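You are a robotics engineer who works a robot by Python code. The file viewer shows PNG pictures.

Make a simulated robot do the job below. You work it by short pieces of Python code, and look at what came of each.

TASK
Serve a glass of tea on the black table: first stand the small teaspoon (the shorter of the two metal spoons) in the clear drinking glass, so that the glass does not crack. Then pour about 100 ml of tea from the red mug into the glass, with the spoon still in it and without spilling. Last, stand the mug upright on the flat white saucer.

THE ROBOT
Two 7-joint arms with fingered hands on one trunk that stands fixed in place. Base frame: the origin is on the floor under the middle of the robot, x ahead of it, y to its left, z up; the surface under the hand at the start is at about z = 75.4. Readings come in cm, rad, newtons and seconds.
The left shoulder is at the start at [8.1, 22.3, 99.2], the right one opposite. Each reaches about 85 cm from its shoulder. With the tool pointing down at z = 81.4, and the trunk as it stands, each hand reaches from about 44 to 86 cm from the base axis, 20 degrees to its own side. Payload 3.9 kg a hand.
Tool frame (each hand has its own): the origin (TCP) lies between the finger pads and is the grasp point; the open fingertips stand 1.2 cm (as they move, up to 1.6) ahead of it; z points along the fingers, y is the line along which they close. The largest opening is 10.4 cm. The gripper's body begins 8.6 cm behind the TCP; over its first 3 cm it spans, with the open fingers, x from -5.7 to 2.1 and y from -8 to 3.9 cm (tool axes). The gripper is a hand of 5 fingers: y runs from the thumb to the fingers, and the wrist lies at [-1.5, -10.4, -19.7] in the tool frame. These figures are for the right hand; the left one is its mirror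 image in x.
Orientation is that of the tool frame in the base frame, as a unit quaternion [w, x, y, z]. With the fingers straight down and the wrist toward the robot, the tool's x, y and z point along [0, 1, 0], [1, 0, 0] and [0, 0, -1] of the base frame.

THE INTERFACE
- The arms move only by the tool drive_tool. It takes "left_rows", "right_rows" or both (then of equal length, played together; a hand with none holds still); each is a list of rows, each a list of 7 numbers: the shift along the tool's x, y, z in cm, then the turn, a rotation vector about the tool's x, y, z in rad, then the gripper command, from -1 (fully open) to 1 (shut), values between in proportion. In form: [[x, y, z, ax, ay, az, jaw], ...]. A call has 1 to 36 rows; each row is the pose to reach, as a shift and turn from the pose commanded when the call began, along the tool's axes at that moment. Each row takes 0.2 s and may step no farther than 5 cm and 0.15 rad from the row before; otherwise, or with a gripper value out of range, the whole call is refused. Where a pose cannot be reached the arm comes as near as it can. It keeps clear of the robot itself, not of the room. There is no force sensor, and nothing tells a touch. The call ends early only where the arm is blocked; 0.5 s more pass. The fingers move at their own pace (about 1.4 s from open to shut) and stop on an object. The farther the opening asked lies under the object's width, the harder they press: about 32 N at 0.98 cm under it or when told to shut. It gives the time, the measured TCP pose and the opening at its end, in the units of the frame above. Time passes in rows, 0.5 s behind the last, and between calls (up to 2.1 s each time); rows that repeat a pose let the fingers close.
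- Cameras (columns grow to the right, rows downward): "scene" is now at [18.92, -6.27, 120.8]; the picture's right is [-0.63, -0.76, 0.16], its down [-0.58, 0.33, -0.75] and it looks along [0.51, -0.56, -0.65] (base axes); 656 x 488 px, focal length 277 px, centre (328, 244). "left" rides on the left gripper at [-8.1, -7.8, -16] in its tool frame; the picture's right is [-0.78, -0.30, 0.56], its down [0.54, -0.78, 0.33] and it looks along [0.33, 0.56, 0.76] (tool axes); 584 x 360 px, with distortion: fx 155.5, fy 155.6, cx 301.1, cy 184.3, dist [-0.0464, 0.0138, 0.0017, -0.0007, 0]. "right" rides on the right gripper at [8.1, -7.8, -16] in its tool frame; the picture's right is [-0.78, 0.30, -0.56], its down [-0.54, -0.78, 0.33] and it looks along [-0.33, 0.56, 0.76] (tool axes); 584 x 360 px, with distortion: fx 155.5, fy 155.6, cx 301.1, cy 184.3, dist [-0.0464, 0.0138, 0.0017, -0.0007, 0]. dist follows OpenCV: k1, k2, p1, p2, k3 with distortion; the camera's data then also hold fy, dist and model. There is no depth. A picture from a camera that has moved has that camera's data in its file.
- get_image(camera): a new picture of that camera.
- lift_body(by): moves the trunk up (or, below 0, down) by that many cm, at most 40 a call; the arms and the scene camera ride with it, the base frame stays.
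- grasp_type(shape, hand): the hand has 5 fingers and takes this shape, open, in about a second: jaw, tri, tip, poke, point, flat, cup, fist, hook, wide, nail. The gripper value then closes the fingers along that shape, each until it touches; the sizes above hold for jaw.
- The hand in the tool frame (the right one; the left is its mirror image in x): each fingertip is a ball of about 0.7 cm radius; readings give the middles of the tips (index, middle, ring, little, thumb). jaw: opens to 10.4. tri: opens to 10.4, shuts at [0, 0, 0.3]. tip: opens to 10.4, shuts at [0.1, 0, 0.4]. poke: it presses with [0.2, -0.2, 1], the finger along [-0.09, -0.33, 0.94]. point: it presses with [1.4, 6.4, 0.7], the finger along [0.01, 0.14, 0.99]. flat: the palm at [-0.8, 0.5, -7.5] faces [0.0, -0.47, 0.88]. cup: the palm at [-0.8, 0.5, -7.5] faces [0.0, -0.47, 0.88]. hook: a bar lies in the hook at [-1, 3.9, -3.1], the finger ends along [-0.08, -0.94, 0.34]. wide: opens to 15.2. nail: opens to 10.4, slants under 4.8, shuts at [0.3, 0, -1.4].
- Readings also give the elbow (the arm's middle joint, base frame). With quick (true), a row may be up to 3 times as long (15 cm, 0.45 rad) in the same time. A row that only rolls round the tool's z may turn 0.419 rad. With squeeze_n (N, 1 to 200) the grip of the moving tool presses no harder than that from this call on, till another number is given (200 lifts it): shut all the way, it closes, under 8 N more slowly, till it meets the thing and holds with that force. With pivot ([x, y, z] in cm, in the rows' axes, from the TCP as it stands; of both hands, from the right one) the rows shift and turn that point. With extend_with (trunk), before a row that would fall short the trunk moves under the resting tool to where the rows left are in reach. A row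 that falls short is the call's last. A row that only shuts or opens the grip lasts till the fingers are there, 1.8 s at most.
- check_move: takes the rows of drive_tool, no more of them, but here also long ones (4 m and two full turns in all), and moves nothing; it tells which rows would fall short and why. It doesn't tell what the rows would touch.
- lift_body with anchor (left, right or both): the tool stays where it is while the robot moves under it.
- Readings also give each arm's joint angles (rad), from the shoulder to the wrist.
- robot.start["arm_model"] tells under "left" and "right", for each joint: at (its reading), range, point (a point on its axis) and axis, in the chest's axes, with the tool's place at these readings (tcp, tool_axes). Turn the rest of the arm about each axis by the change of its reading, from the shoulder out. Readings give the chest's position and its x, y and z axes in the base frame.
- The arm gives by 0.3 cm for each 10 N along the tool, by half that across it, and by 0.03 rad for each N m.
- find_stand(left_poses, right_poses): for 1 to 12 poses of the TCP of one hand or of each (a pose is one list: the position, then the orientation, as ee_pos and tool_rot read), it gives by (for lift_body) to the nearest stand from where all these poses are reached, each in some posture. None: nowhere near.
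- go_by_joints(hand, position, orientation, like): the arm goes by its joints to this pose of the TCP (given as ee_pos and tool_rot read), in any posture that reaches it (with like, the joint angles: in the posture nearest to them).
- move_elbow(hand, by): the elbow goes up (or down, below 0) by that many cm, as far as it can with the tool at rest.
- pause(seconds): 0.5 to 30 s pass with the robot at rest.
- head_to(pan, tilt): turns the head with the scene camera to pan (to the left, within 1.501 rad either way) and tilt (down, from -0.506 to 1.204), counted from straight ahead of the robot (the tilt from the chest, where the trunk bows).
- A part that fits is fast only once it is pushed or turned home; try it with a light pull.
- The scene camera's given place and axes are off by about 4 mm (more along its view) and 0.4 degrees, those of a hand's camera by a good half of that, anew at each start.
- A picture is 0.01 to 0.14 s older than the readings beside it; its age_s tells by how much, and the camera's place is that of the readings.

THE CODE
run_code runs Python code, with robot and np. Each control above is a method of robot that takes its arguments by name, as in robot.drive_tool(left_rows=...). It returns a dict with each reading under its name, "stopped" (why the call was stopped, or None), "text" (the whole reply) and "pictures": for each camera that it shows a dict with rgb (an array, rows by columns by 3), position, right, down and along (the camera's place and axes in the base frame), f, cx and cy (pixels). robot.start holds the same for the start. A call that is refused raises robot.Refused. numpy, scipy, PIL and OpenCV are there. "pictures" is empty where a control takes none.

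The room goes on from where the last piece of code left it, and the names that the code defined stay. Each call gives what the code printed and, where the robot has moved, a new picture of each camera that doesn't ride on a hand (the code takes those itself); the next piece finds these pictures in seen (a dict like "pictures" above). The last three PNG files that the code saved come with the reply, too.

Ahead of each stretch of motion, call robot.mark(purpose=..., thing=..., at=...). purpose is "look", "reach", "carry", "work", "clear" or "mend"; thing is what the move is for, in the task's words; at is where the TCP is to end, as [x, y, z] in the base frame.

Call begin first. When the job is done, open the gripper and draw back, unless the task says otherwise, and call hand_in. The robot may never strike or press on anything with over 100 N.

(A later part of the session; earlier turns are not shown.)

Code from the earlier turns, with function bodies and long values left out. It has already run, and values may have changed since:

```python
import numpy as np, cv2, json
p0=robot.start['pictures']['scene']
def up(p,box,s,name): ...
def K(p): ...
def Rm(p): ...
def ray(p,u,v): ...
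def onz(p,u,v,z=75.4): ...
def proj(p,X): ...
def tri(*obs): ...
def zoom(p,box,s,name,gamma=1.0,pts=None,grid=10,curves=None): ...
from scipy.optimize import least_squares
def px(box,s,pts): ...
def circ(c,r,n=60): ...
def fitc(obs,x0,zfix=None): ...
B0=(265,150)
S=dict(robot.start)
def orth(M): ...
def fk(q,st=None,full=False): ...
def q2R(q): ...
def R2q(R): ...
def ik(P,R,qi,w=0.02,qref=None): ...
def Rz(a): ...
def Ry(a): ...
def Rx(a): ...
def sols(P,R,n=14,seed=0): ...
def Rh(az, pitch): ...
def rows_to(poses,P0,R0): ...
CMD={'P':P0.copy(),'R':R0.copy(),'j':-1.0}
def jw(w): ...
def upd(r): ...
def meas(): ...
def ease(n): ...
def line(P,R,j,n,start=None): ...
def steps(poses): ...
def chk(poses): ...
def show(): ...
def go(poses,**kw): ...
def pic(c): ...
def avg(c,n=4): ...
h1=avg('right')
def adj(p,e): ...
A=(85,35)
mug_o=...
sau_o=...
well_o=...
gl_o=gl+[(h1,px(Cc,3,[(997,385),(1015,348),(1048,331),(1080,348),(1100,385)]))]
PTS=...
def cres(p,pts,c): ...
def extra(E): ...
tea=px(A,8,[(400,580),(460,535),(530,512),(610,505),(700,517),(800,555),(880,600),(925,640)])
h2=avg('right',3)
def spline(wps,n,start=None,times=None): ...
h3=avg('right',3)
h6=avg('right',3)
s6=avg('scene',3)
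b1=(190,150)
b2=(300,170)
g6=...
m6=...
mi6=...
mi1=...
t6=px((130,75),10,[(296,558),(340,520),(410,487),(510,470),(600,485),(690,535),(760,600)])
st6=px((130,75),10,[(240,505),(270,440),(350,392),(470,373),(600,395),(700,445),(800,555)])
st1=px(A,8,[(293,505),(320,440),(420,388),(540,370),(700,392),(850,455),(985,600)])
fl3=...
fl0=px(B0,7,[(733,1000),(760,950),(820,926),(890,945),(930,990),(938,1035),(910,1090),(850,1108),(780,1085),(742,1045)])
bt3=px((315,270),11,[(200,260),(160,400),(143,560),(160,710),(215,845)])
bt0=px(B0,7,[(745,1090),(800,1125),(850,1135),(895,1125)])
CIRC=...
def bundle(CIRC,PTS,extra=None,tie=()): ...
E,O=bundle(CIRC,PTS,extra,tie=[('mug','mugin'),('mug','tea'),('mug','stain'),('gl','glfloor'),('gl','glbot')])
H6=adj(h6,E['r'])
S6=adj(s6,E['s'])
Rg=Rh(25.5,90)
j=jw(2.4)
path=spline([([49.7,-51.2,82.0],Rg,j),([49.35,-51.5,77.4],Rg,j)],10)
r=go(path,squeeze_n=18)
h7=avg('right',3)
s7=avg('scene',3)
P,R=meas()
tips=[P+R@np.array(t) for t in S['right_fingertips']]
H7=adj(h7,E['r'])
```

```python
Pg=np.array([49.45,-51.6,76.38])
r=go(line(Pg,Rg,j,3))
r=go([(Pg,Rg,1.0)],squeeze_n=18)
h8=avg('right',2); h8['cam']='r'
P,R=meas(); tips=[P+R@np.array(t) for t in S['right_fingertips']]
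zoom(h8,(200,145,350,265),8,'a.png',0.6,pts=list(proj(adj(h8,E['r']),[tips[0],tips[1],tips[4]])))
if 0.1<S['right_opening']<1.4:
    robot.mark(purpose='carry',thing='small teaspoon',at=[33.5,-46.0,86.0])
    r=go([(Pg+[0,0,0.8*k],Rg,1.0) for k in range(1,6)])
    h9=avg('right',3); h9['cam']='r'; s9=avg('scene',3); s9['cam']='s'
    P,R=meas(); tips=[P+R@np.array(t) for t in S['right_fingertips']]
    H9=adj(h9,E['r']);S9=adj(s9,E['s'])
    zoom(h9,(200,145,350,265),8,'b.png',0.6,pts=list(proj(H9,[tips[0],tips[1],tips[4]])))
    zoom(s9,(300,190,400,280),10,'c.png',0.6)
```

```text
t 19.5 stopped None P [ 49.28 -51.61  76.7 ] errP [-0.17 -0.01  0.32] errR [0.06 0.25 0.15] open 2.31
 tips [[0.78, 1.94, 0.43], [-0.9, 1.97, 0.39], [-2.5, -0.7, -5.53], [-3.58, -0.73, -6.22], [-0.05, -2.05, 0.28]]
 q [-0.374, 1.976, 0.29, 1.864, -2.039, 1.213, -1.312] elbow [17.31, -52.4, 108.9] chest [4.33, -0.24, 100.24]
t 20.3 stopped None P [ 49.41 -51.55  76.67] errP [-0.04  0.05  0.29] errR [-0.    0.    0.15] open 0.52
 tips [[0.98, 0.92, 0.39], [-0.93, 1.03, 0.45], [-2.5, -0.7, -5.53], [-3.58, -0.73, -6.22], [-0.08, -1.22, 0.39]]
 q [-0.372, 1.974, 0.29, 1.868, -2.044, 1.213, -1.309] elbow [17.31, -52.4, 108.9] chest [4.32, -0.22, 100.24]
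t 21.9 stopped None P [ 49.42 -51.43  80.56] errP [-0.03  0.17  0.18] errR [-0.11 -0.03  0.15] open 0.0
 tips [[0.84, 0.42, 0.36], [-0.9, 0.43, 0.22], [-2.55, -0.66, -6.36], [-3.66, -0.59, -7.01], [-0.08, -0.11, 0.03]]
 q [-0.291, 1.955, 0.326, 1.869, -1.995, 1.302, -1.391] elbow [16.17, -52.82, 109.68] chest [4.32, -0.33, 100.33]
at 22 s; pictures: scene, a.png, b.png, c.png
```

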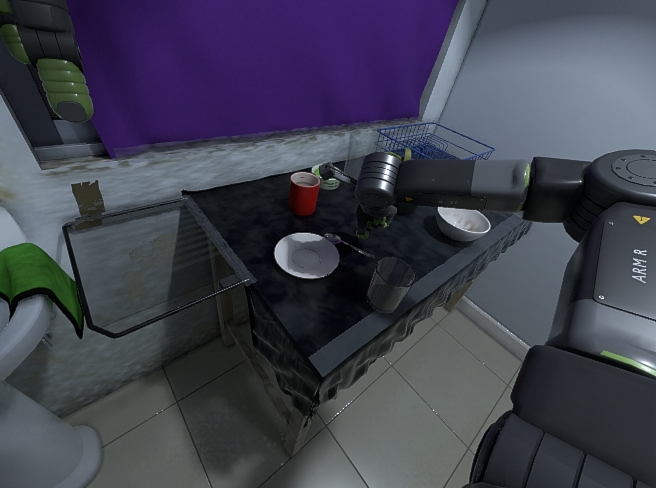

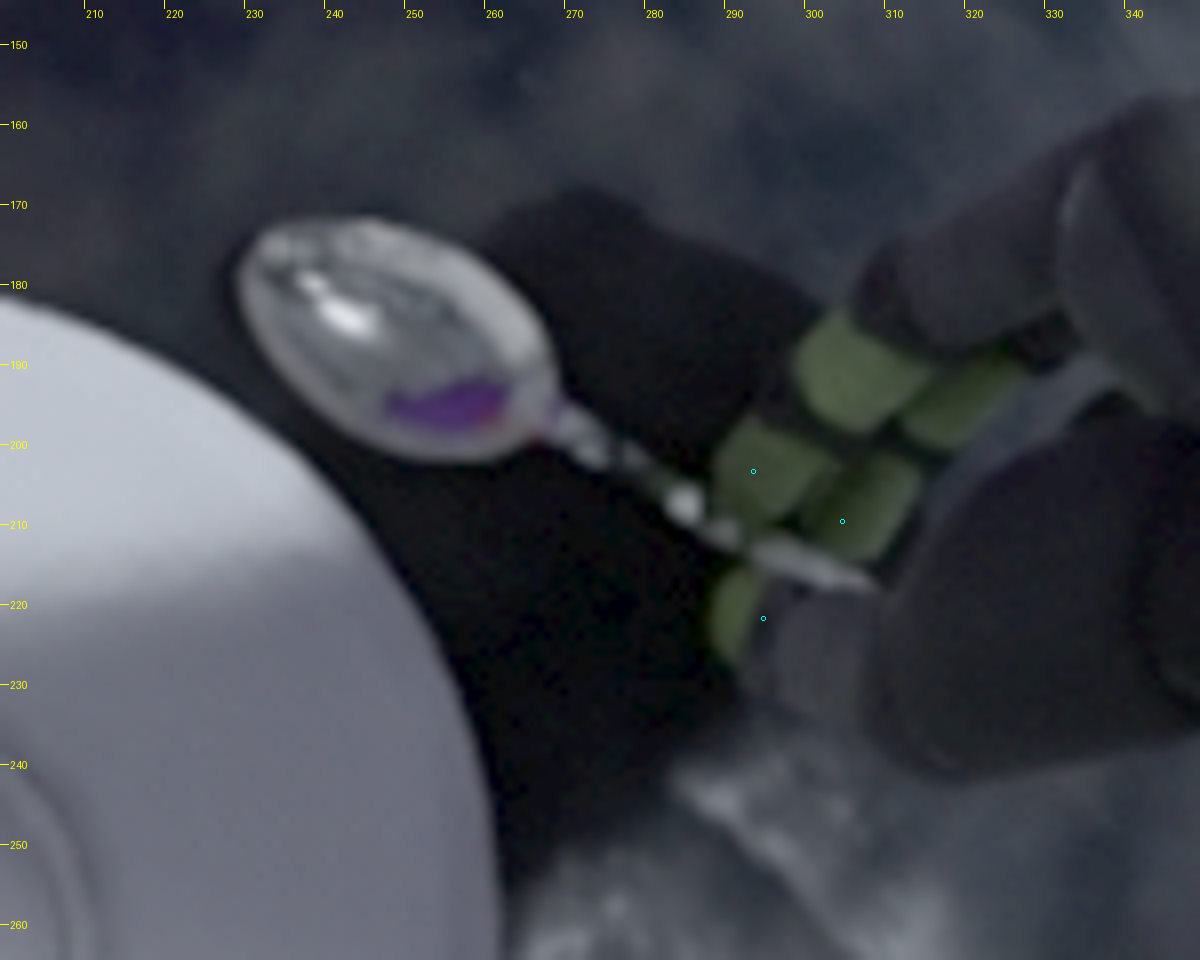

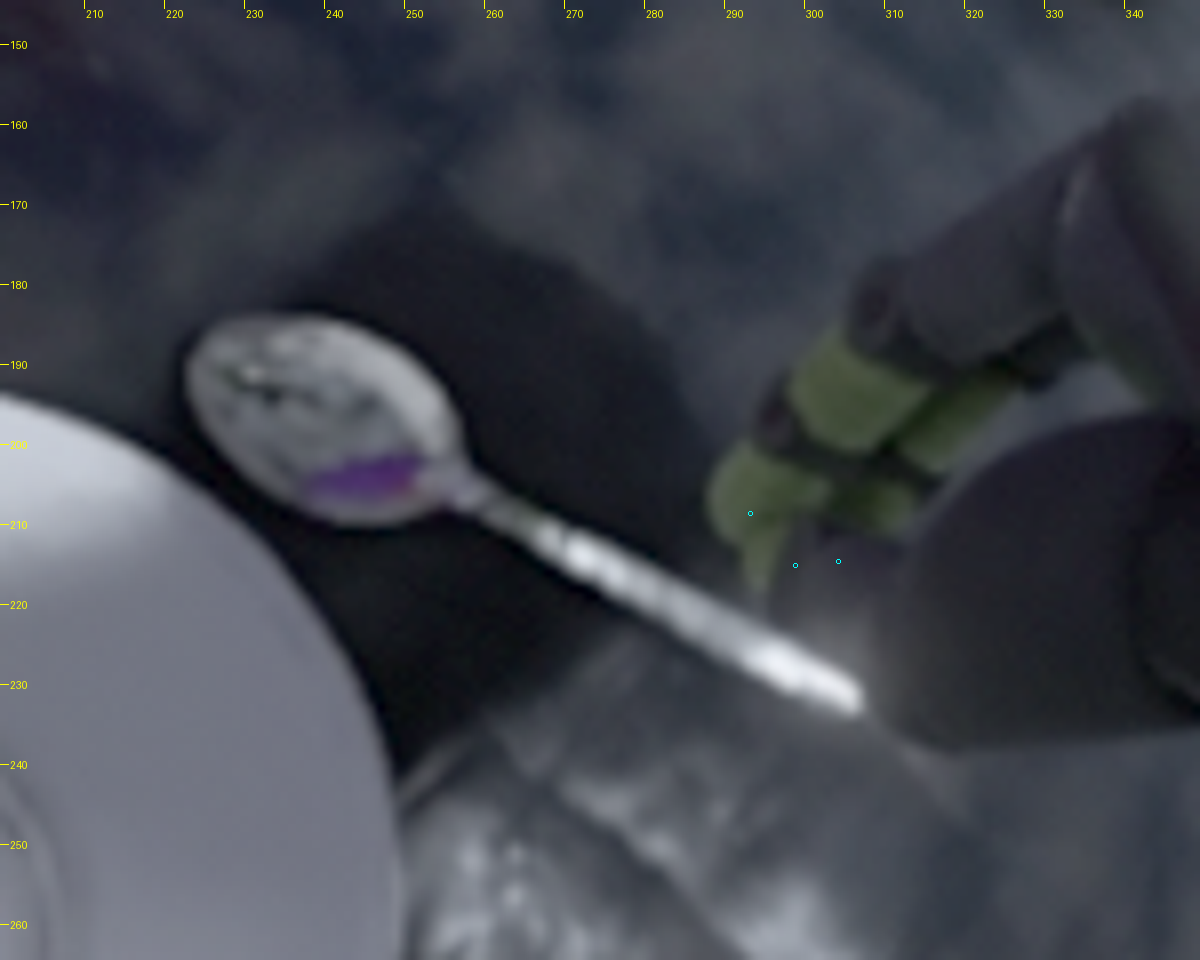

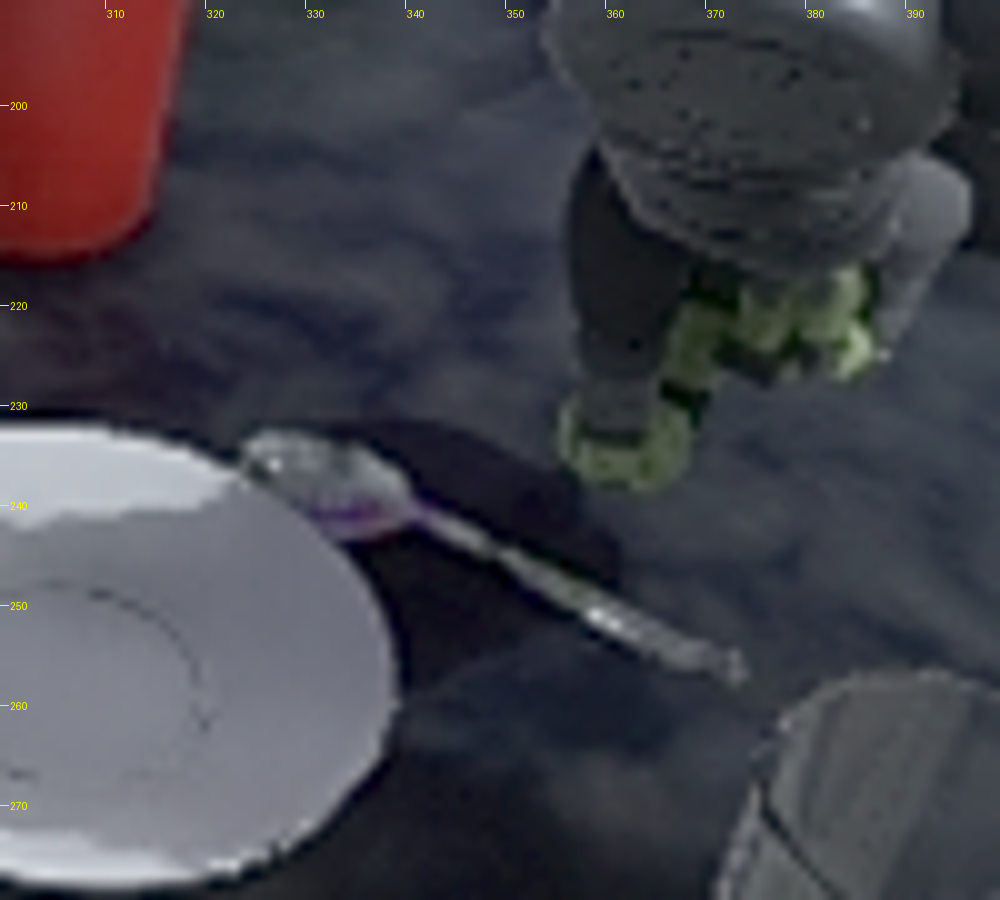

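```python
b1=(200,145);b2=(300,190)
tp,e=tri((H9,*px(b1,8,[(190,350)])[0]),(S9,*px(b2,10,[(243,455)])[0]));print('tip',tp,e)
print('neck',tri((H9,*px(b1,8,[(465,487)])[0]),(S9,*px(b2,10,[(415,512)])[0])))
print('end',onz(S9,*px(b2,10,[(747,672)])[0],75.8))
for z in (75.8,76.1,76.4): print(z,[onz(H9,*uv,z)[:2] for uv in px(b1,8,[(190,350),(465,487),(580,552),(680,610),(775,663),(850,697)])])
# handle profile: scene view against the upright plane through the spoon
a=onz(H9,*px(b1,8,[(190,350)])[0],76.2); b=onz(H9,*px(b1,8,[(850,697)])[0],75.6); d=(b-a)*[1,1,0]; d/=np.linalg.norm(d); n=np.cross(d,[0,0,1]); print('heading',np.degrees(np.arctan2(-d[1],-d[0])))
for p,uvs in ((H9,px(b1,8,[(465,487),(520,520),(580,552),(680,610),(775,663),(850,697)])),(S9,px(b2,10,[(243,455),(415,512),(460,535),(530,575),(605,618),(680,655),(747,672)]))):
    out=[]
    for uv in uvs:
        o,v=ray(p,*uv); X=o+v*((a-o)@n)/(v@n); out.append((round(float((X-a)@d),1),round(float(X[2]),2)))
    print(out)
print(a+8.2*d)
```

```text
tip [ 57.74 -47.15  76.19] [0.03, 0.03]
neck (array([ 53.38, -49.31,  76.64]), [0.04, 0.04])
end [ 45.18 -53.49  75.8 ]
75.8 [array([ 57.84, -47.25]), array([ 53.35, -49.71]), array([ 51.13, -50.76]), array([ 49.05, -51.72]), array([ 46.97, -52.71]), array([ 45.34, -53.65])]
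76.1 [array([ 57.78, -47.16]), array([ 53.36, -49.58]), array([ 51.17, -50.62]), array([ 49.11, -51.56]), array([ 47.06, -52.54]), array([ 45.45, -53.46])]
76.4 [array([ 57.72, -47.06]), array([ 53.36, -49.45]), array([ 51.2 , -50.47]), array([ 49.18, -51.4 ]), array([ 47.16, -52.37]), array([ 45.57, -53.28])]
heading 27.994421177219596
[(5.0, 76.36), (6.2, 76.14), (7.5, 76.07), (9.9, 75.71), (12.3, 75.43), (14.2, 75.6)]
[(0.1, 76.21), (4.8, 76.52), (6.1, 76.34), (8.1, 75.95), (10.3, 75.52), (12.4, 75.28), (14.1, 75.56)]
[ 50.52 -50.97  76.2 ]
at 22 s; pictures: none, as the robot has not moved
```

```python
robot.mark(purpose='mend',thing='small teaspoon',at=[50.65,-50.9,74.7])
r=robot.grasp_type(shape='nail',hand='right'); upd(r); CMD['j']=-1.0; show()
Rg=Rh(27,90); j=jw(1.9)
Pg=np.array([50.7,-51.03,74.5])
path=spline([([50.6,-51.1,78.6],Rg,j),(Pg,Rg,j)],9,times=[0,5,9])
r=go(path,squeeze_n=6)
h10=avg('right',3); h10['cam']='r'
P,R=meas(); tips=[P+R@np.array(t) for t in S['right_fingertips']]; print(np.array(tips))
H10=adj(h10,E['r'])
zoom(h10,(220,150,340,250),10,'a.png',0.6,pts=list(proj(H10,[tips[0],tips[4],(tips[0]+tips[4])/2])))
```

```text
t 22.8 stopped None P [ 49.42 -51.43  80.56] errP [-0.03  0.17  0.18] errR [-0.11 -0.03  0.04] open 9.11
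 tips [[0.16, 5.56, 0.31], [-0.85, -0.5, -4.42], [-2.5, -0.7, -5.8], [-3.7, -0.65, -6.43], [0.04, -5.57, 0.25]]
 q [-0.291, 1.955, 0.326, 1.869, -1.997, 1.302, -1.391] elbow [16.17, -52.82, 109.68] chest [4.32, -0.33, 100.33]
t 25.3 stopped None P [ 50.57 -51.13  74.72] errP [-0.13 -0.1   0.22] errR [-0.    0.    0.07] open 1.89
 tips [[0.26, 1.44, -1.48], [-0.91, -0.34, -4.8], [-2.54, -0.7, -5.65], [-3.58, -0.85, -6.22], [0.17, -1.87, -1.55]]
 q [-0.501, 2.018, 0.339, 1.822, -2.061, 1.148, -1.274] elbow [19.18, -51.8, 109.15] chest [4.33, -0.32, 100.33]
[[ 51.46 -52.29  76.2 ]
 [ 49.6  -51.24  79.52]
 [ 47.99 -51.66  80.37]
 [ 47.   -52.    80.94]
 [ 49.87 -49.39  76.27]]
at 25 s; pictures: scene, a.png
```

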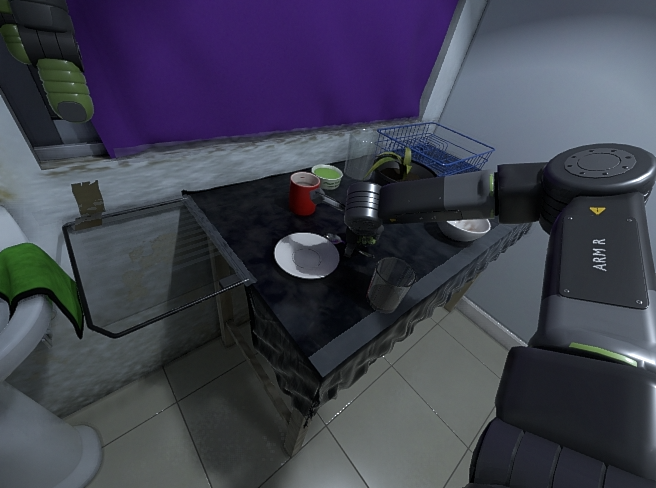

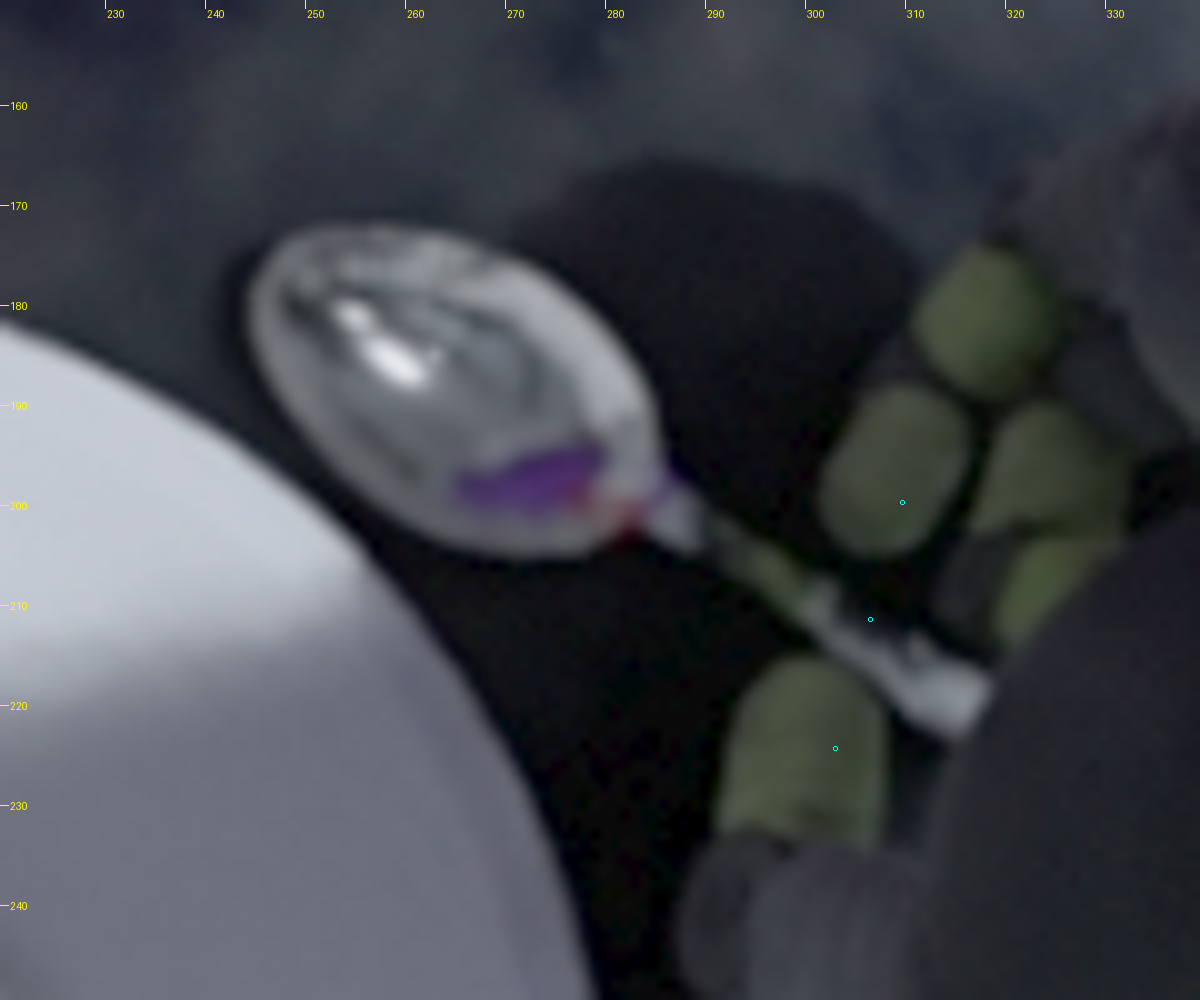

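```python
Pg=Pg+[0,0,-0.14]
r=go([(Pg,Rg,j),(Pg,Rg,1.0)],squeeze_n=6)
h11=avg('right',3); h11['cam']='r'
P,R=meas(); tips=[P+R@np.array(t) for t in S['right_fingertips']]; print(np.array(tips))
zoom(h11,(220,150,340,250),10,'a.png',0.6)
```

```text
t 26.2 stopped None P [ 50.58 -51.12  74.77] errP [-0.12 -0.09  0.41] errR [-0.08 -0.14 -0.18] open 0.81
 tips [[0.3, 0.93, -1.29], [-0.86, -0.41, -4.69], [-2.51, -0.66, -5.47], [-3.58, -0.85, -6.22], [0.13, -1.29, -1.54]]
 q [-0.503, 2.018, 0.339, 1.824, -2.065, 1.148, -1.271] elbow [19.18, -51.8, 109.15] chest [4.3, -0.3, 100.33]
[[ 51.26 -51.81  76.06]
 [ 49.62 -51.14  79.46]
 [ 48.03 -51.66  80.23]
 [ 46.99 -51.97  80.98]
 [ 50.11 -49.91  76.31]]
at 26 s; pictures: scene, a.png
```

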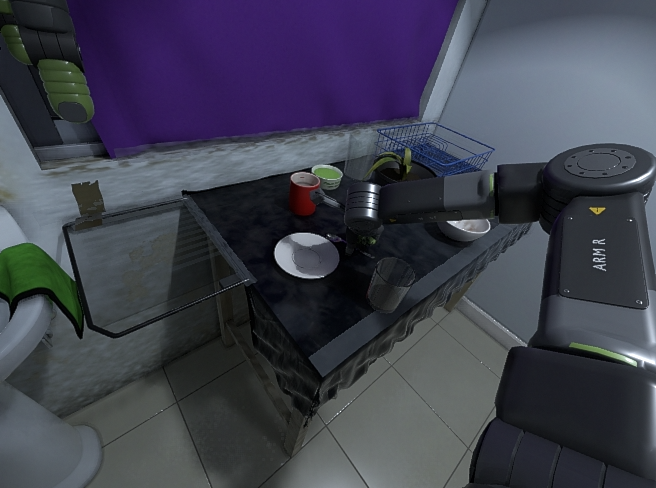

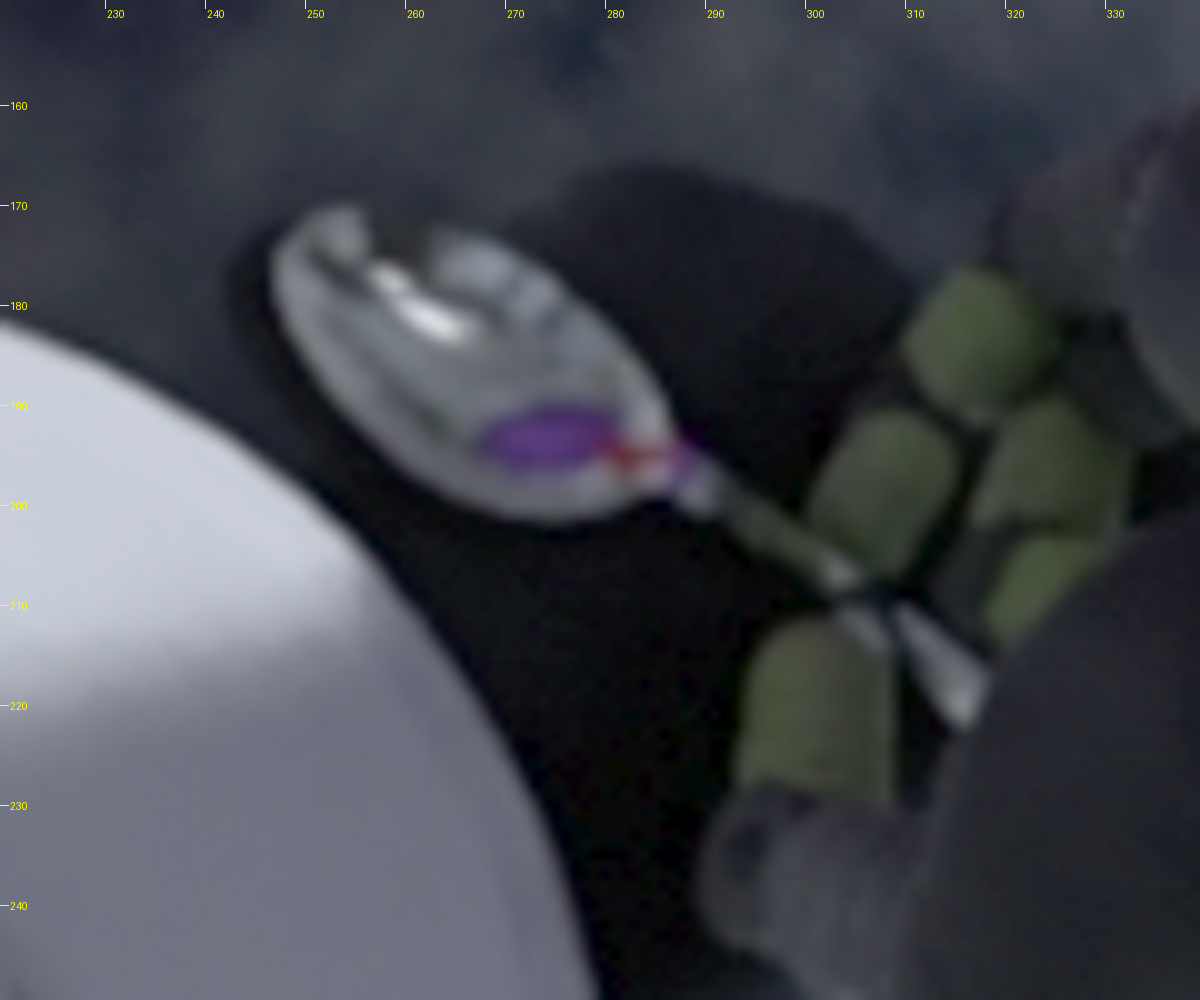

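```python
robot.mark(purpose='carry',thing='small teaspoon',at=[35.0,-45.5,86.0])
r=go([(Pg+[0,0,0.8*k],Rg,1.0) for k in range(1,6)])
h12=avg('right',3); h12['cam']='r'; s12=avg('scene',3); s12['cam']='s'
P,R=meas(); tips=[P+R@np.array(t) for t in S['right_fingertips']]
H12=adj(h12,E['r']);S12=adj(s12,E['s'])
zoom(h12,(220,150,340,250),10,'a.png',0.6)
zoom(s12,(300,190,400,280),10,'c.png',0.6)
```

```text
t 27.8 stopped None P [ 50.7  -51.    78.56] errP [0.   0.03 0.2 ] errR [ 0.08  0.14 -0.04] open 0.0
 tips [[0.41, 0.34, -1.38], [-0.79, -0.36, -5.78], [-2.54, -0.59, -6.45], [-3.56, -0.58, -7.02], [0.31, -0.78, -1.61]]
 q [-0.358, 2.002, 0.33, 1.841, -1.991, 1.229, -1.367] elbow [18.14, -51.83, 109.84] chest [4.51, -0.21, 99.94]
at 28 s; pictures: scene, a.png, c.png
```

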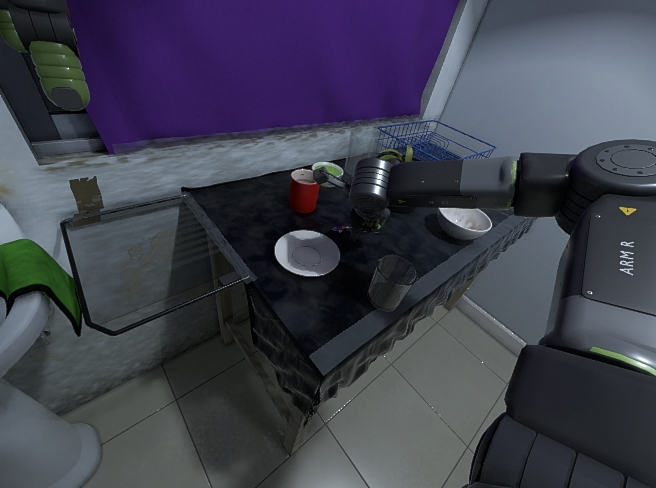

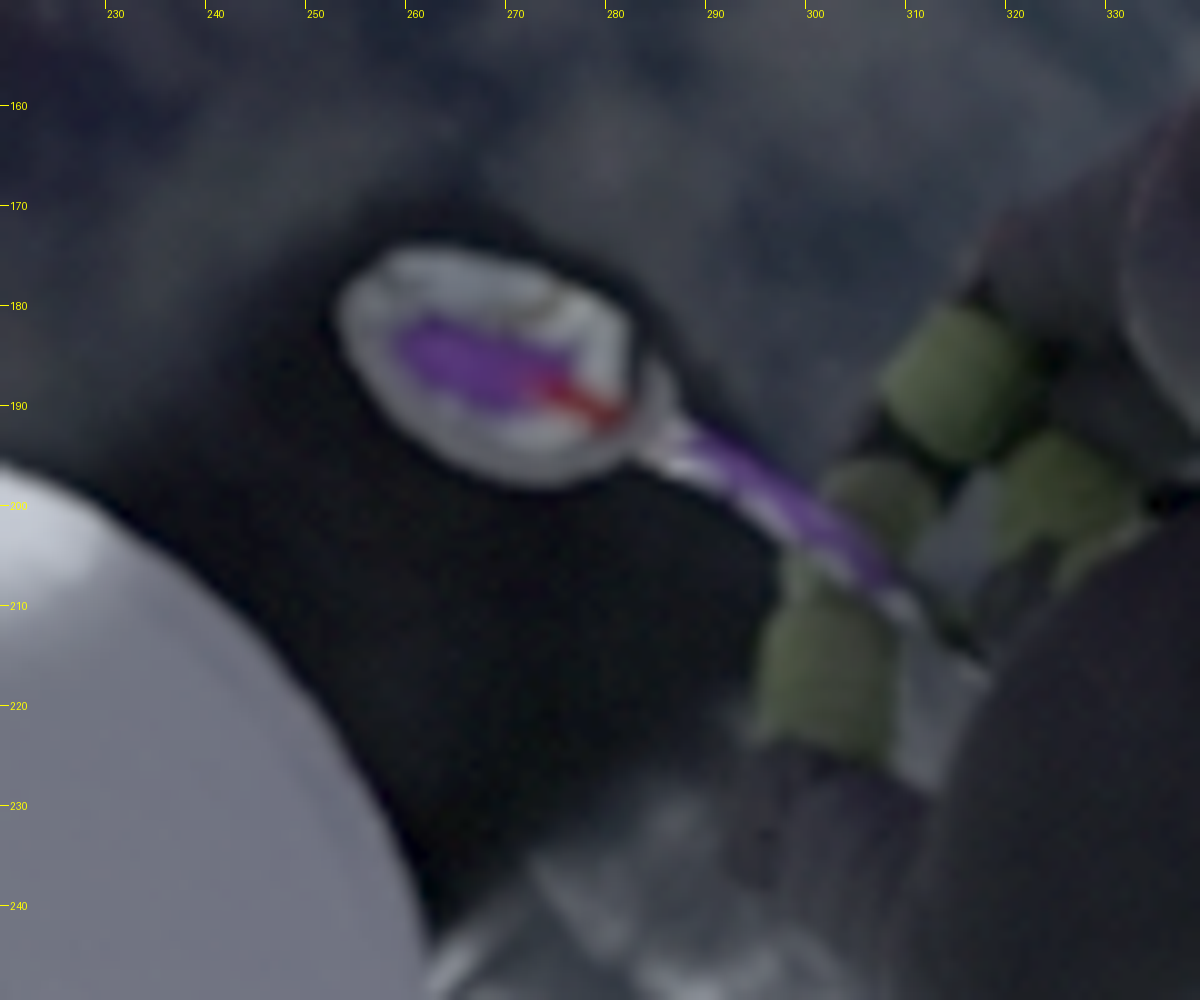

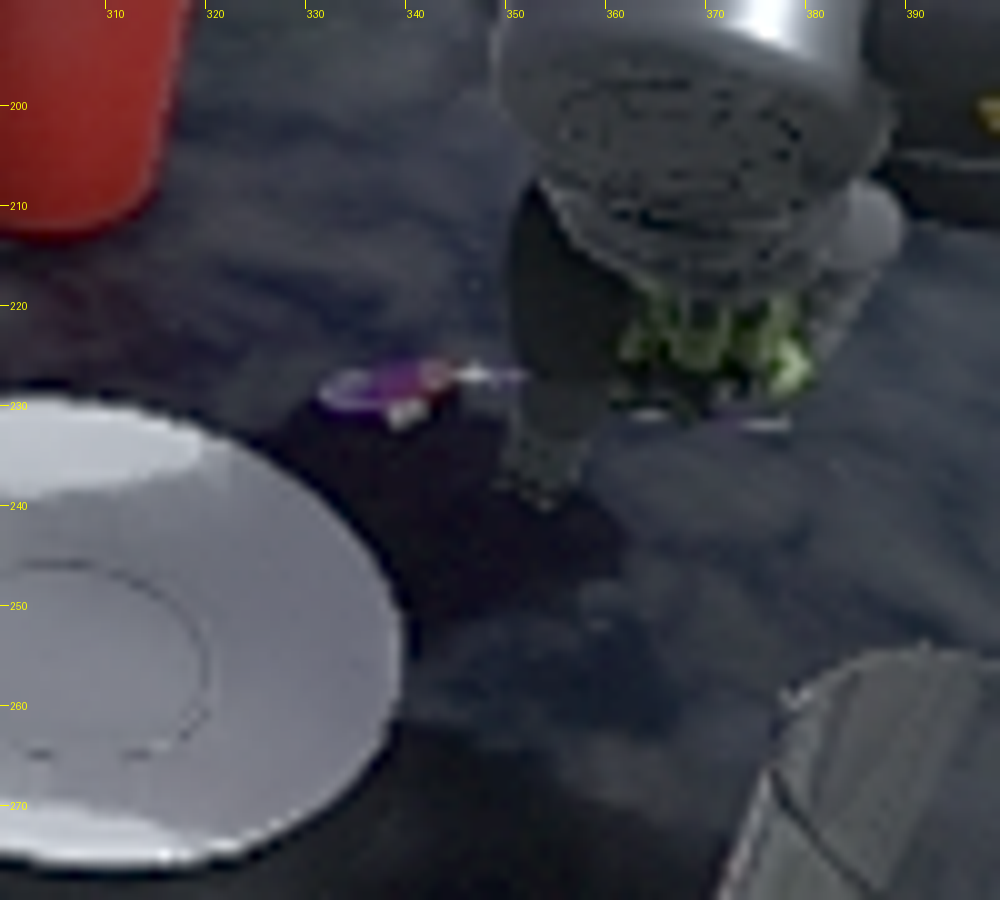

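```python
b1=(220,150);b2=(300,190)
tp,e=tri((H12,*px(b1,10,[(340,300)])[0]),(S12,*px(b2,10,[(318,398)])[0]));print('tip',tp,e,R.T@(tp-P))
nk,e=tri((H12,*px(b1,10,[(668,442)])[0]),(S12,*px(b2,10,[(460,372)])[0]));print('neck',nk,e,R.T@(nk-P))
o,v=ray(S12,*px(b2,10,[(790,425)])[0])
for t in np.arange(64,72,1.0):
    X=o+t*v; print(t,X,R.T@(X-P),np.linalg.norm(X-tp))
print(np.array(tips))
l12=avg('left',4); l12['cam']='l'; L12=adj(l12,E['l'])
c=proj(L12,P)[0]; print(c)
zoom(l12,(450,70,550,160),11,'a.png',0.6,pts=proj(L12,[tp,nk,tips[0],tips[4]]))
s12=avg('scene',8); s12['cam']='s'
zoom(s12,(325,205,390,250),17,'b.png',0.5,pts=proj(S12,tips))
```

```text
tip [ 57.43 -49.3   76.73] [0.1, 0.1] [6.78 1.54 1.82]
neck [ 53.66 -49.99  80.05] [0.1, 0.1] [ 3.09  0.44 -1.5 ]
64.0 [ 45.46 -51.68  83.65] [-4.99 -1.78 -5.08] 14.037020818693634
65.0 [ 45.87 -52.39  83.07] [-4.94 -0.96 -4.5 ] 13.548715575055185
66.0 [ 46.28 -53.09  82.49] [-4.9  -0.15 -3.92] 13.118591159230762
67.0 [ 46.69 -53.8   81.91] [-4.85  0.67 -3.35] 12.752535993768142
68.0 [ 47.1  -54.5   81.33] [-4.8   1.48 -2.77] 12.456199843517945
69.0 [ 47.51 -55.21  80.75] [-4.76  2.3  -2.19] 12.234649762496721
70.0 [ 47.92 -55.91  80.17] [-4.71  3.11 -1.62] 12.091997150192588
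71.0 [ 48.33 -56.62  79.6 ] [-4.66  3.93 -1.04] 12.031048805053123
[[ 51.22 -51.12  79.94]
 [ 49.85 -51.05  84.34]
 [ 48.18 -51.64  85.02]
 [ 47.28 -52.11  85.59]
 [ 50.63 -50.17  80.17]]
[516.14 130.3 ]
at 28 s; pictures: a.png, b.png
```

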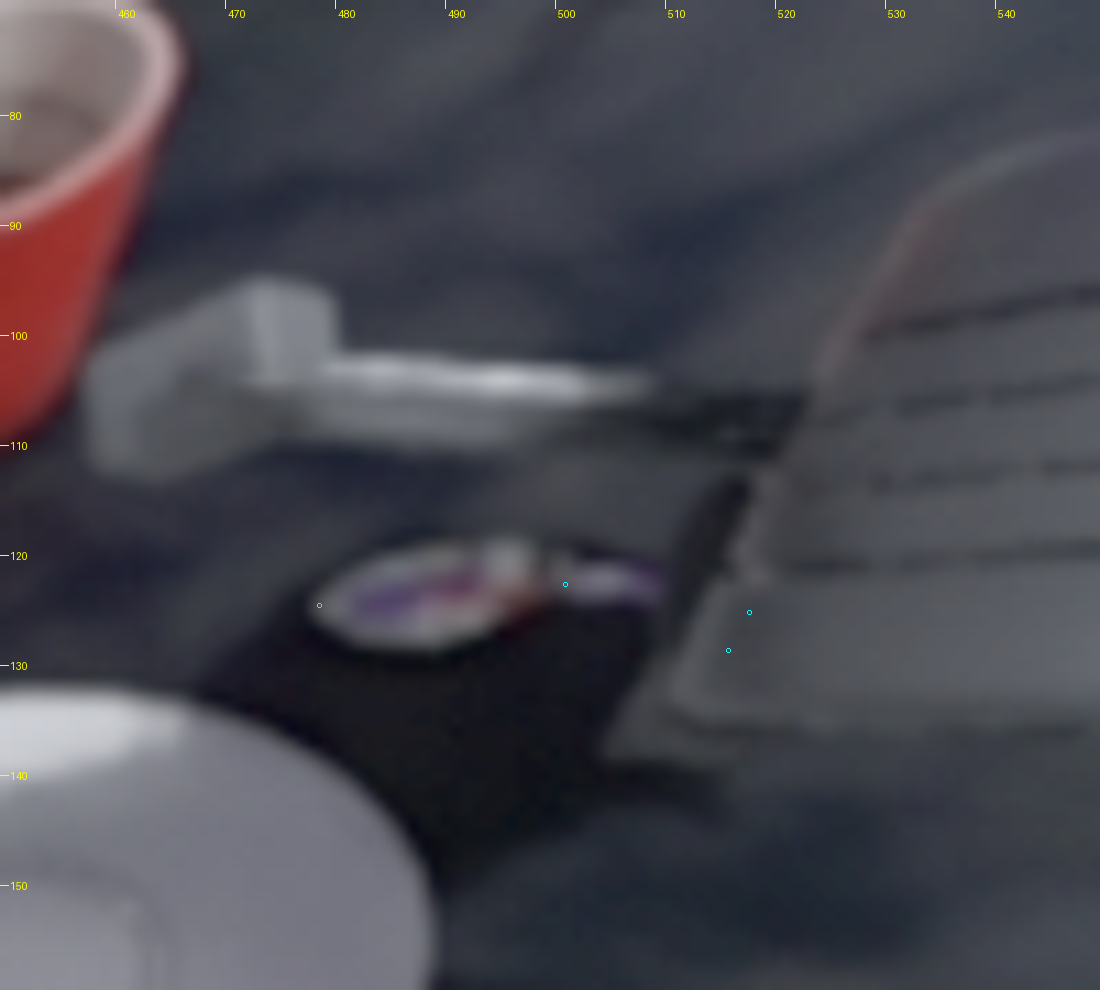

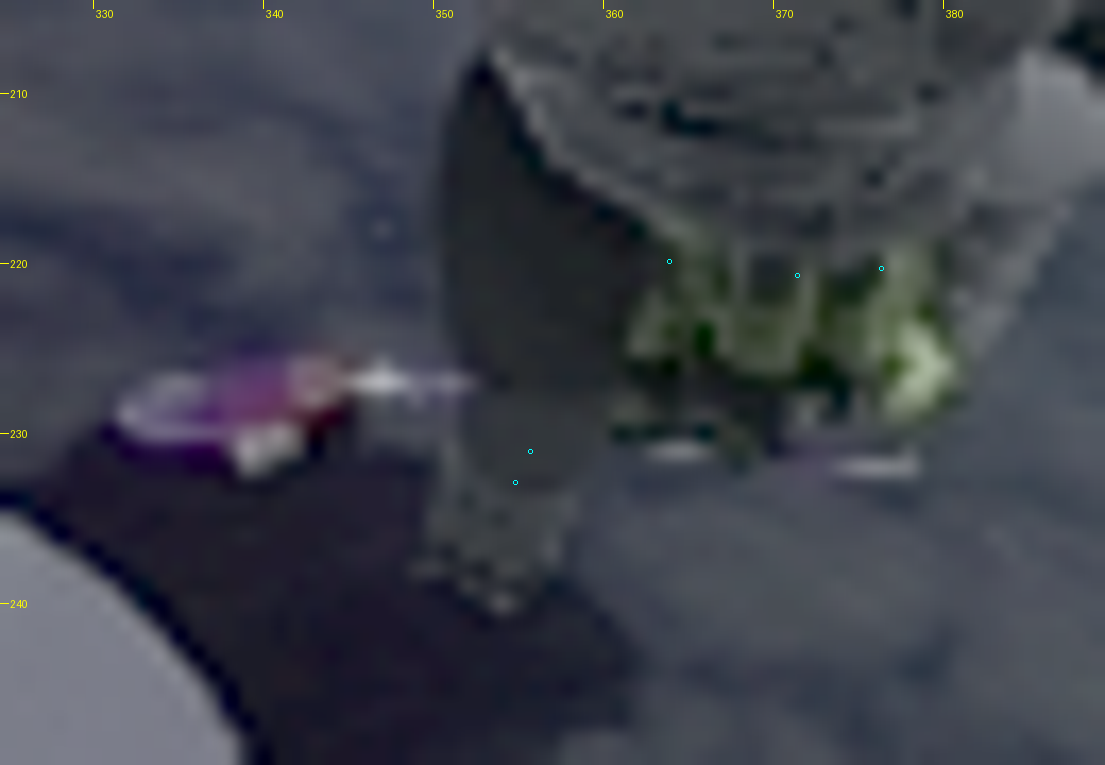

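```python
TIP=np.array([6.8,1.5,1.8]); G=np.array([35.1,-45.2,84.6])
def by_tip(X,R): return np.array(X)-R@TIP
az=22
hd=np.array([np.cos(np.radians(az-14)),np.sin(np.radians(az-14)),0])
W1=([49.5,-50.6,85.5],Rh(26,82),1.0)
W2=([40.0,-48.0,89.0],Rh(24,82),1.0)
W3=(by_tip(G+1.2*hd+[0,0,2.0],Rh(az,90)),Rh(az,90),1.0)
W4=(by_tip(G+1.4*hd+[0,0,-2.6],Rh(az,110)),Rh(az,110),1.0)
W5=(by_tip(G+1.0*hd+[0,0,-5.2],Rh(az,132)),Rh(az,132),1.0)
print(W3[0],W4[0],W5[0])
pa=spline([W1,W2,W3],20); pb=spline([W4,W5],14,start=W3)
r=chk(pa+pb)
q=np.array(S['right_joint angles'])
for P_,R_,_ in (pa+pb)[::3]:
    q,e=ik(P_,R_,q); print(P_,P_+R_@TIP,q,round(e,3))
```

```text
[ 29.42 -46.19  88.4 ] [ 30.57 -45.78  86.02] [ 31.96 -45.11  85.29]
steps (np.float64(2.135975633992442), 0.06457262117869078) every row is in reach
[ 50.68 -51.02  79.31] [ 57.46 -49.27  77.66] [-0.33  1.98  0.33  1.84 -2.    1.23 -1.38] 0.0
[ 50.26 -50.87  83.04] [ 57.15 -49.11  81.96] [-0.17  1.89  0.32  1.89 -2.    1.3  -1.42] 0.0
[ 48.95 -50.42  86.17] [ 55.9  -48.74  85.33] [-0.02  1.81  0.32  1.94 -1.99  1.41 -1.46] 0.0
[ 44.07 -49.01  88.39] [ 51.04 -47.45  87.56] [ 0.47  1.86 -0.11  2.11 -1.92  1.46 -1.42] 0.0
[ 38.53 -47.69  89.  ] [ 45.52 -46.26  88.13] [ 0.76  2.05 -0.41  2.29 -1.83  1.37 -1.34] 0.0
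[ 33.88 -46.84  88.88] [ 40.85 -45.54  87.64] [ 0.87  2.16 -0.51  2.41 -1.78  1.37 -1.33] 0.0
[ 30.27 -46.3   88.53] [ 37.16 -45.11  86.84] [ 0.92  2.24 -0.56  2.49 -1.74  1.38 -1.34] 0.0
[ 29.65 -46.12  87.76] [ 36.38 -45.02  85.47] [ 0.83  2.22 -0.5   2.49 -1.73  1.45 -1.33] 0.0
[ 30.18 -45.93  86.54] [ 36.49 -45.    83.2 ] [ 0.54  2.19 -0.29  2.44 -1.71  1.55 -1.31] 0.0
[ 30.85 -45.66  85.79] [ 36.45 -45.01  81.33] [ 0.21  2.26 -0.08  2.36 -1.64  1.59 -1.31] 0.0
[ 31.5  -45.35  85.38] [ 36.28 -45.04  80.02] [-0.03  2.36  0.05  2.27 -1.56  1.63 -1.34] 0.0
[ 31.96 -45.11  85.29] [ 36.09 -45.06  79.4 ] [-0.17  2.43  0.11  2.2  -1.51  1.66 -1.38] 0.0
at 28 s; pictures: scene
```

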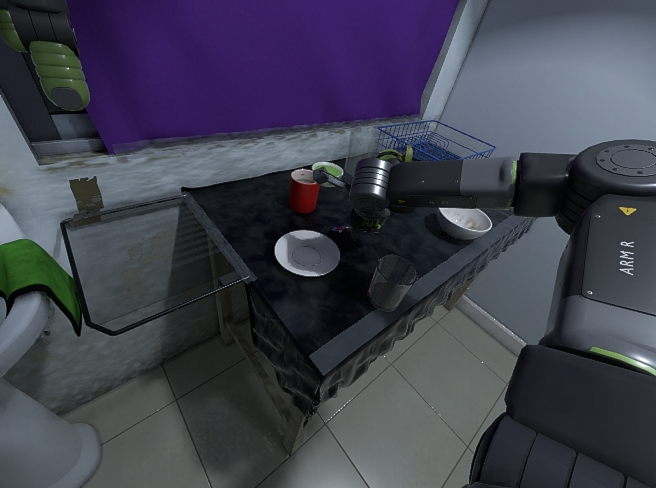

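```python
robot.mark(purpose='carry',thing='small teaspoon',at=[32.0,-45.1,85.3])
r=go(spline([([49.8,-50.7,84.5],Rh(25,83),1.0),([43.0,-48.6,89.0],Rh(21,82),1.0)],13))
h13=avg('right',3); h13['cam']='r'; s13=avg('scene',4); s13['cam']='s'
P,R=meas(); tips=[P+R@np.array(t) for t in S['right_fingertips']]
H13=adj(h13,E['r']);S13=adj(s13,E['s'])
zoom(h13,(220,150,340,250),10,'a.png',0.6,pts=proj(H13,P+R@TIP))
zoom(s13,(330,180,430,290),10,'c.png',0.6,pts=proj(S13,P+R@TIP))
```

```text
t 30.9 stopped None P [ 42.92 -48.47  89.18] errP [-0.08  0.13  0.18] errR [-0.    0.06  0.38] open 0.0
 tips [[0.48, 0.39, -1.38], [-0.83, -0.43, -5.41], [-2.54, -0.64, -6.1], [-3.55, -0.74, -6.7], [0.31, -0.78, -1.61]]
 q [0.326, 1.595, 0.26, 2.149, -2.047, 1.808, -1.464] elbow [9.91, -55.07, 100.43] chest [4.46, -0.22, 99.93]
at 31 s; pictures: scene, a.png, c.png
```

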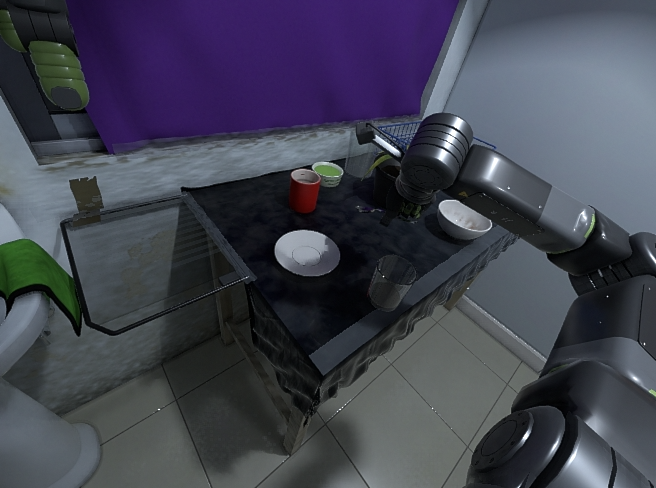

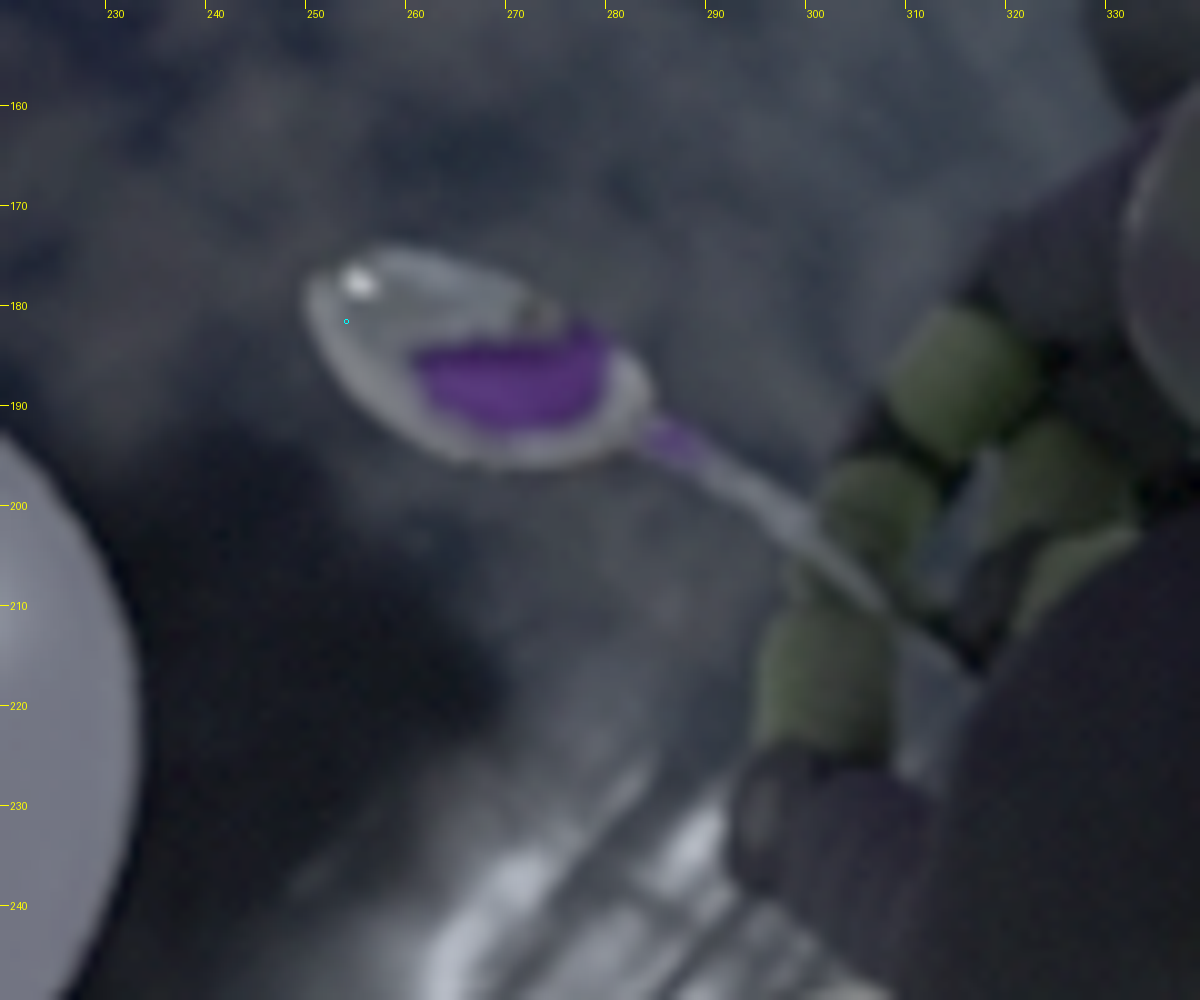

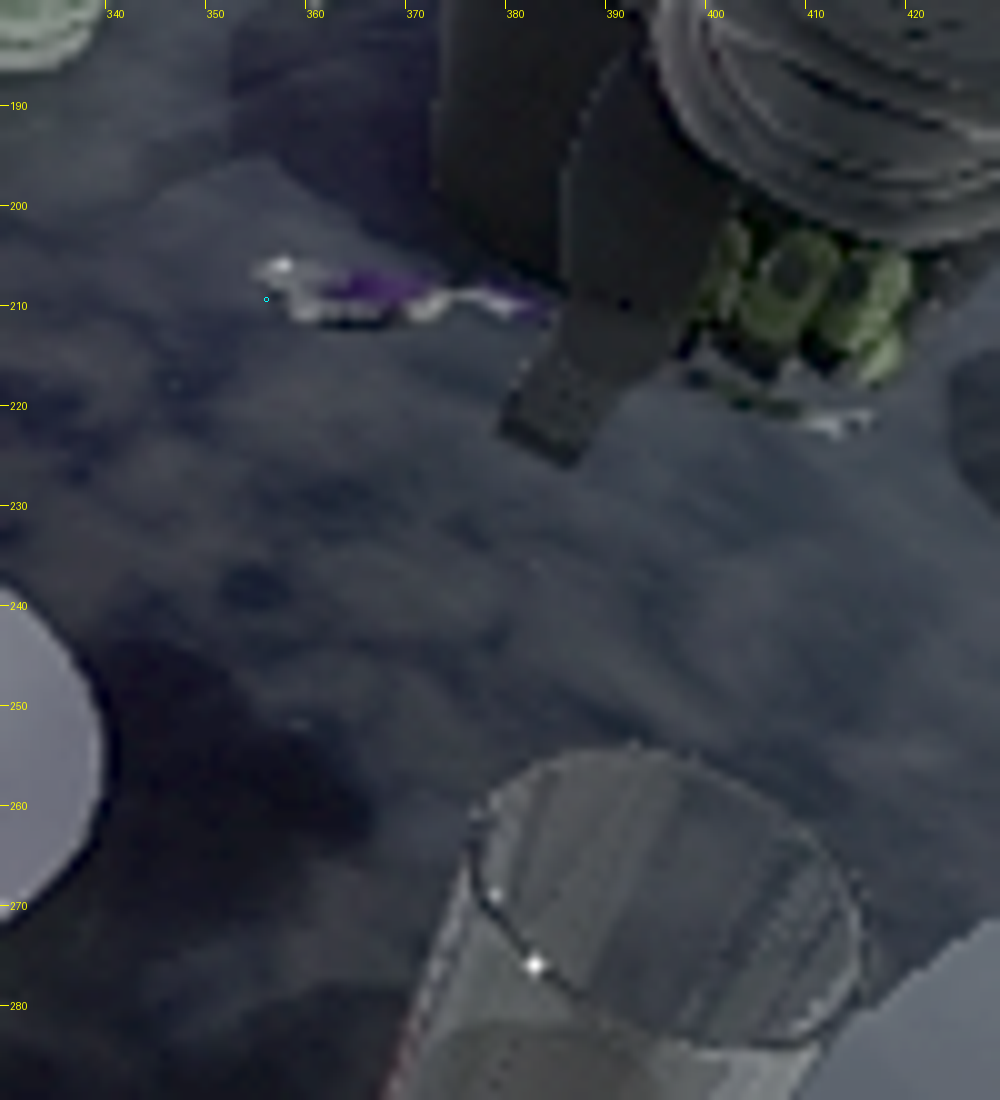

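```python
b1=(220,150);b2=(330,180)
tp,e=tri((H13,*px(b1,10,[(306,280)])[0]),(S13,*px(b2,10,[(252,268)])[0]));print('tip',tp,e,R.T@(tp-P))
nk,e=tri((H13,*px(b1,10,[(655,432)])[0]),(S13,*px(b2,10,[(447,297)])[0]));print('neck',nk,e,R.T@(nk-P))
o,v=ray(S13,*px(b2,10,[(872,420)])[0])
for t in np.arange(55,62,1.0):
    X=o+t*v; print(t,X,R.T@(X-P),np.linalg.norm(X-tp))
TIP=R.T@(tp-P)
zoom(h13,(0,0,584,360),2,'a.png',0.7,grid=50,curves=[proj(H13,circ(O['gl'][:3],O['gl'][3]))])
for az in (15,22,30):
    hd=np.array([np.cos(np.radians(az-12)),np.sin(np.radians(az-12)),0])
    W3=(by_tip(G+1.8*hd+[0,0,2.0],Rh(az,92)),Rh(az,92),1.0)
    W4=(by_tip(G+1.7*hd+[0,0,-2.0],Rh(az,112)),Rh(az,112),1.0)
    W5=(by_tip(G+1.1*hd+[0,0,-5.2],Rh(az,138)),Rh(az,138),1.0)
    print(W3[0],W4[0],W5[0])
    pa=line(*W3,11); pb=spline([W4,W5],14,start=W3); r=chk(pa+pb)
```

```text
tip [ 50.5  -47.09  88.92] [0.08, 0.08] [7.45 1.47 1.3 ]
neck [ 46.2  -48.24  90.53] [0.02, 0.02] [ 3.29  0.99 -0.9 ]
55.0 [ 37.57 -50.13  92.6 ] [-5.06 -0.4  -4.16] 13.77741652862856
56.0 [ 37.91 -50.92  92.09] [-5.11  0.46 -3.65] 13.536648947221671
57.0 [ 38.24 -51.72  91.58] [-5.15  1.32 -3.14] 13.36654492519692
58.0 [ 38.58 -52.51  91.07] [-5.2   2.18 -2.63] 13.269822220146649
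59.0 [ 38.91 -53.3   90.56] [-5.25  3.04 -2.12] 13.248088174196594
60.0 [ 39.25 -54.09  90.04] [-5.3   3.9  -1.61] 13.30171037078607
61.0 [ 39.58 -54.88  89.53] [-5.35  4.76 -1.11] 13.429786197302905
[ 29.37 -45.6   88.16] [ 30.21 -45.35  86.6 ] [ 31.93 -44.76  85.81]
steps (np.float64(1.5867674205518933), 0.07093329735007106) every row is in reach
[ 29.46 -46.29  88.16] [ 30.27 -45.94  86.6 ] [ 31.9  -45.15  85.81]
steps (np.float64(1.561522538553208), 0.07093329735007115) every row is in reach
[ 29.66 -47.07  88.16] [ 30.42 -46.61  86.6 ] [ 31.93 -45.59  85.81]
steps (np.float64(1.5259093806968411), 0.07093329735007123) every row is in reach
at 31 s; pictures: scene, a.png
```

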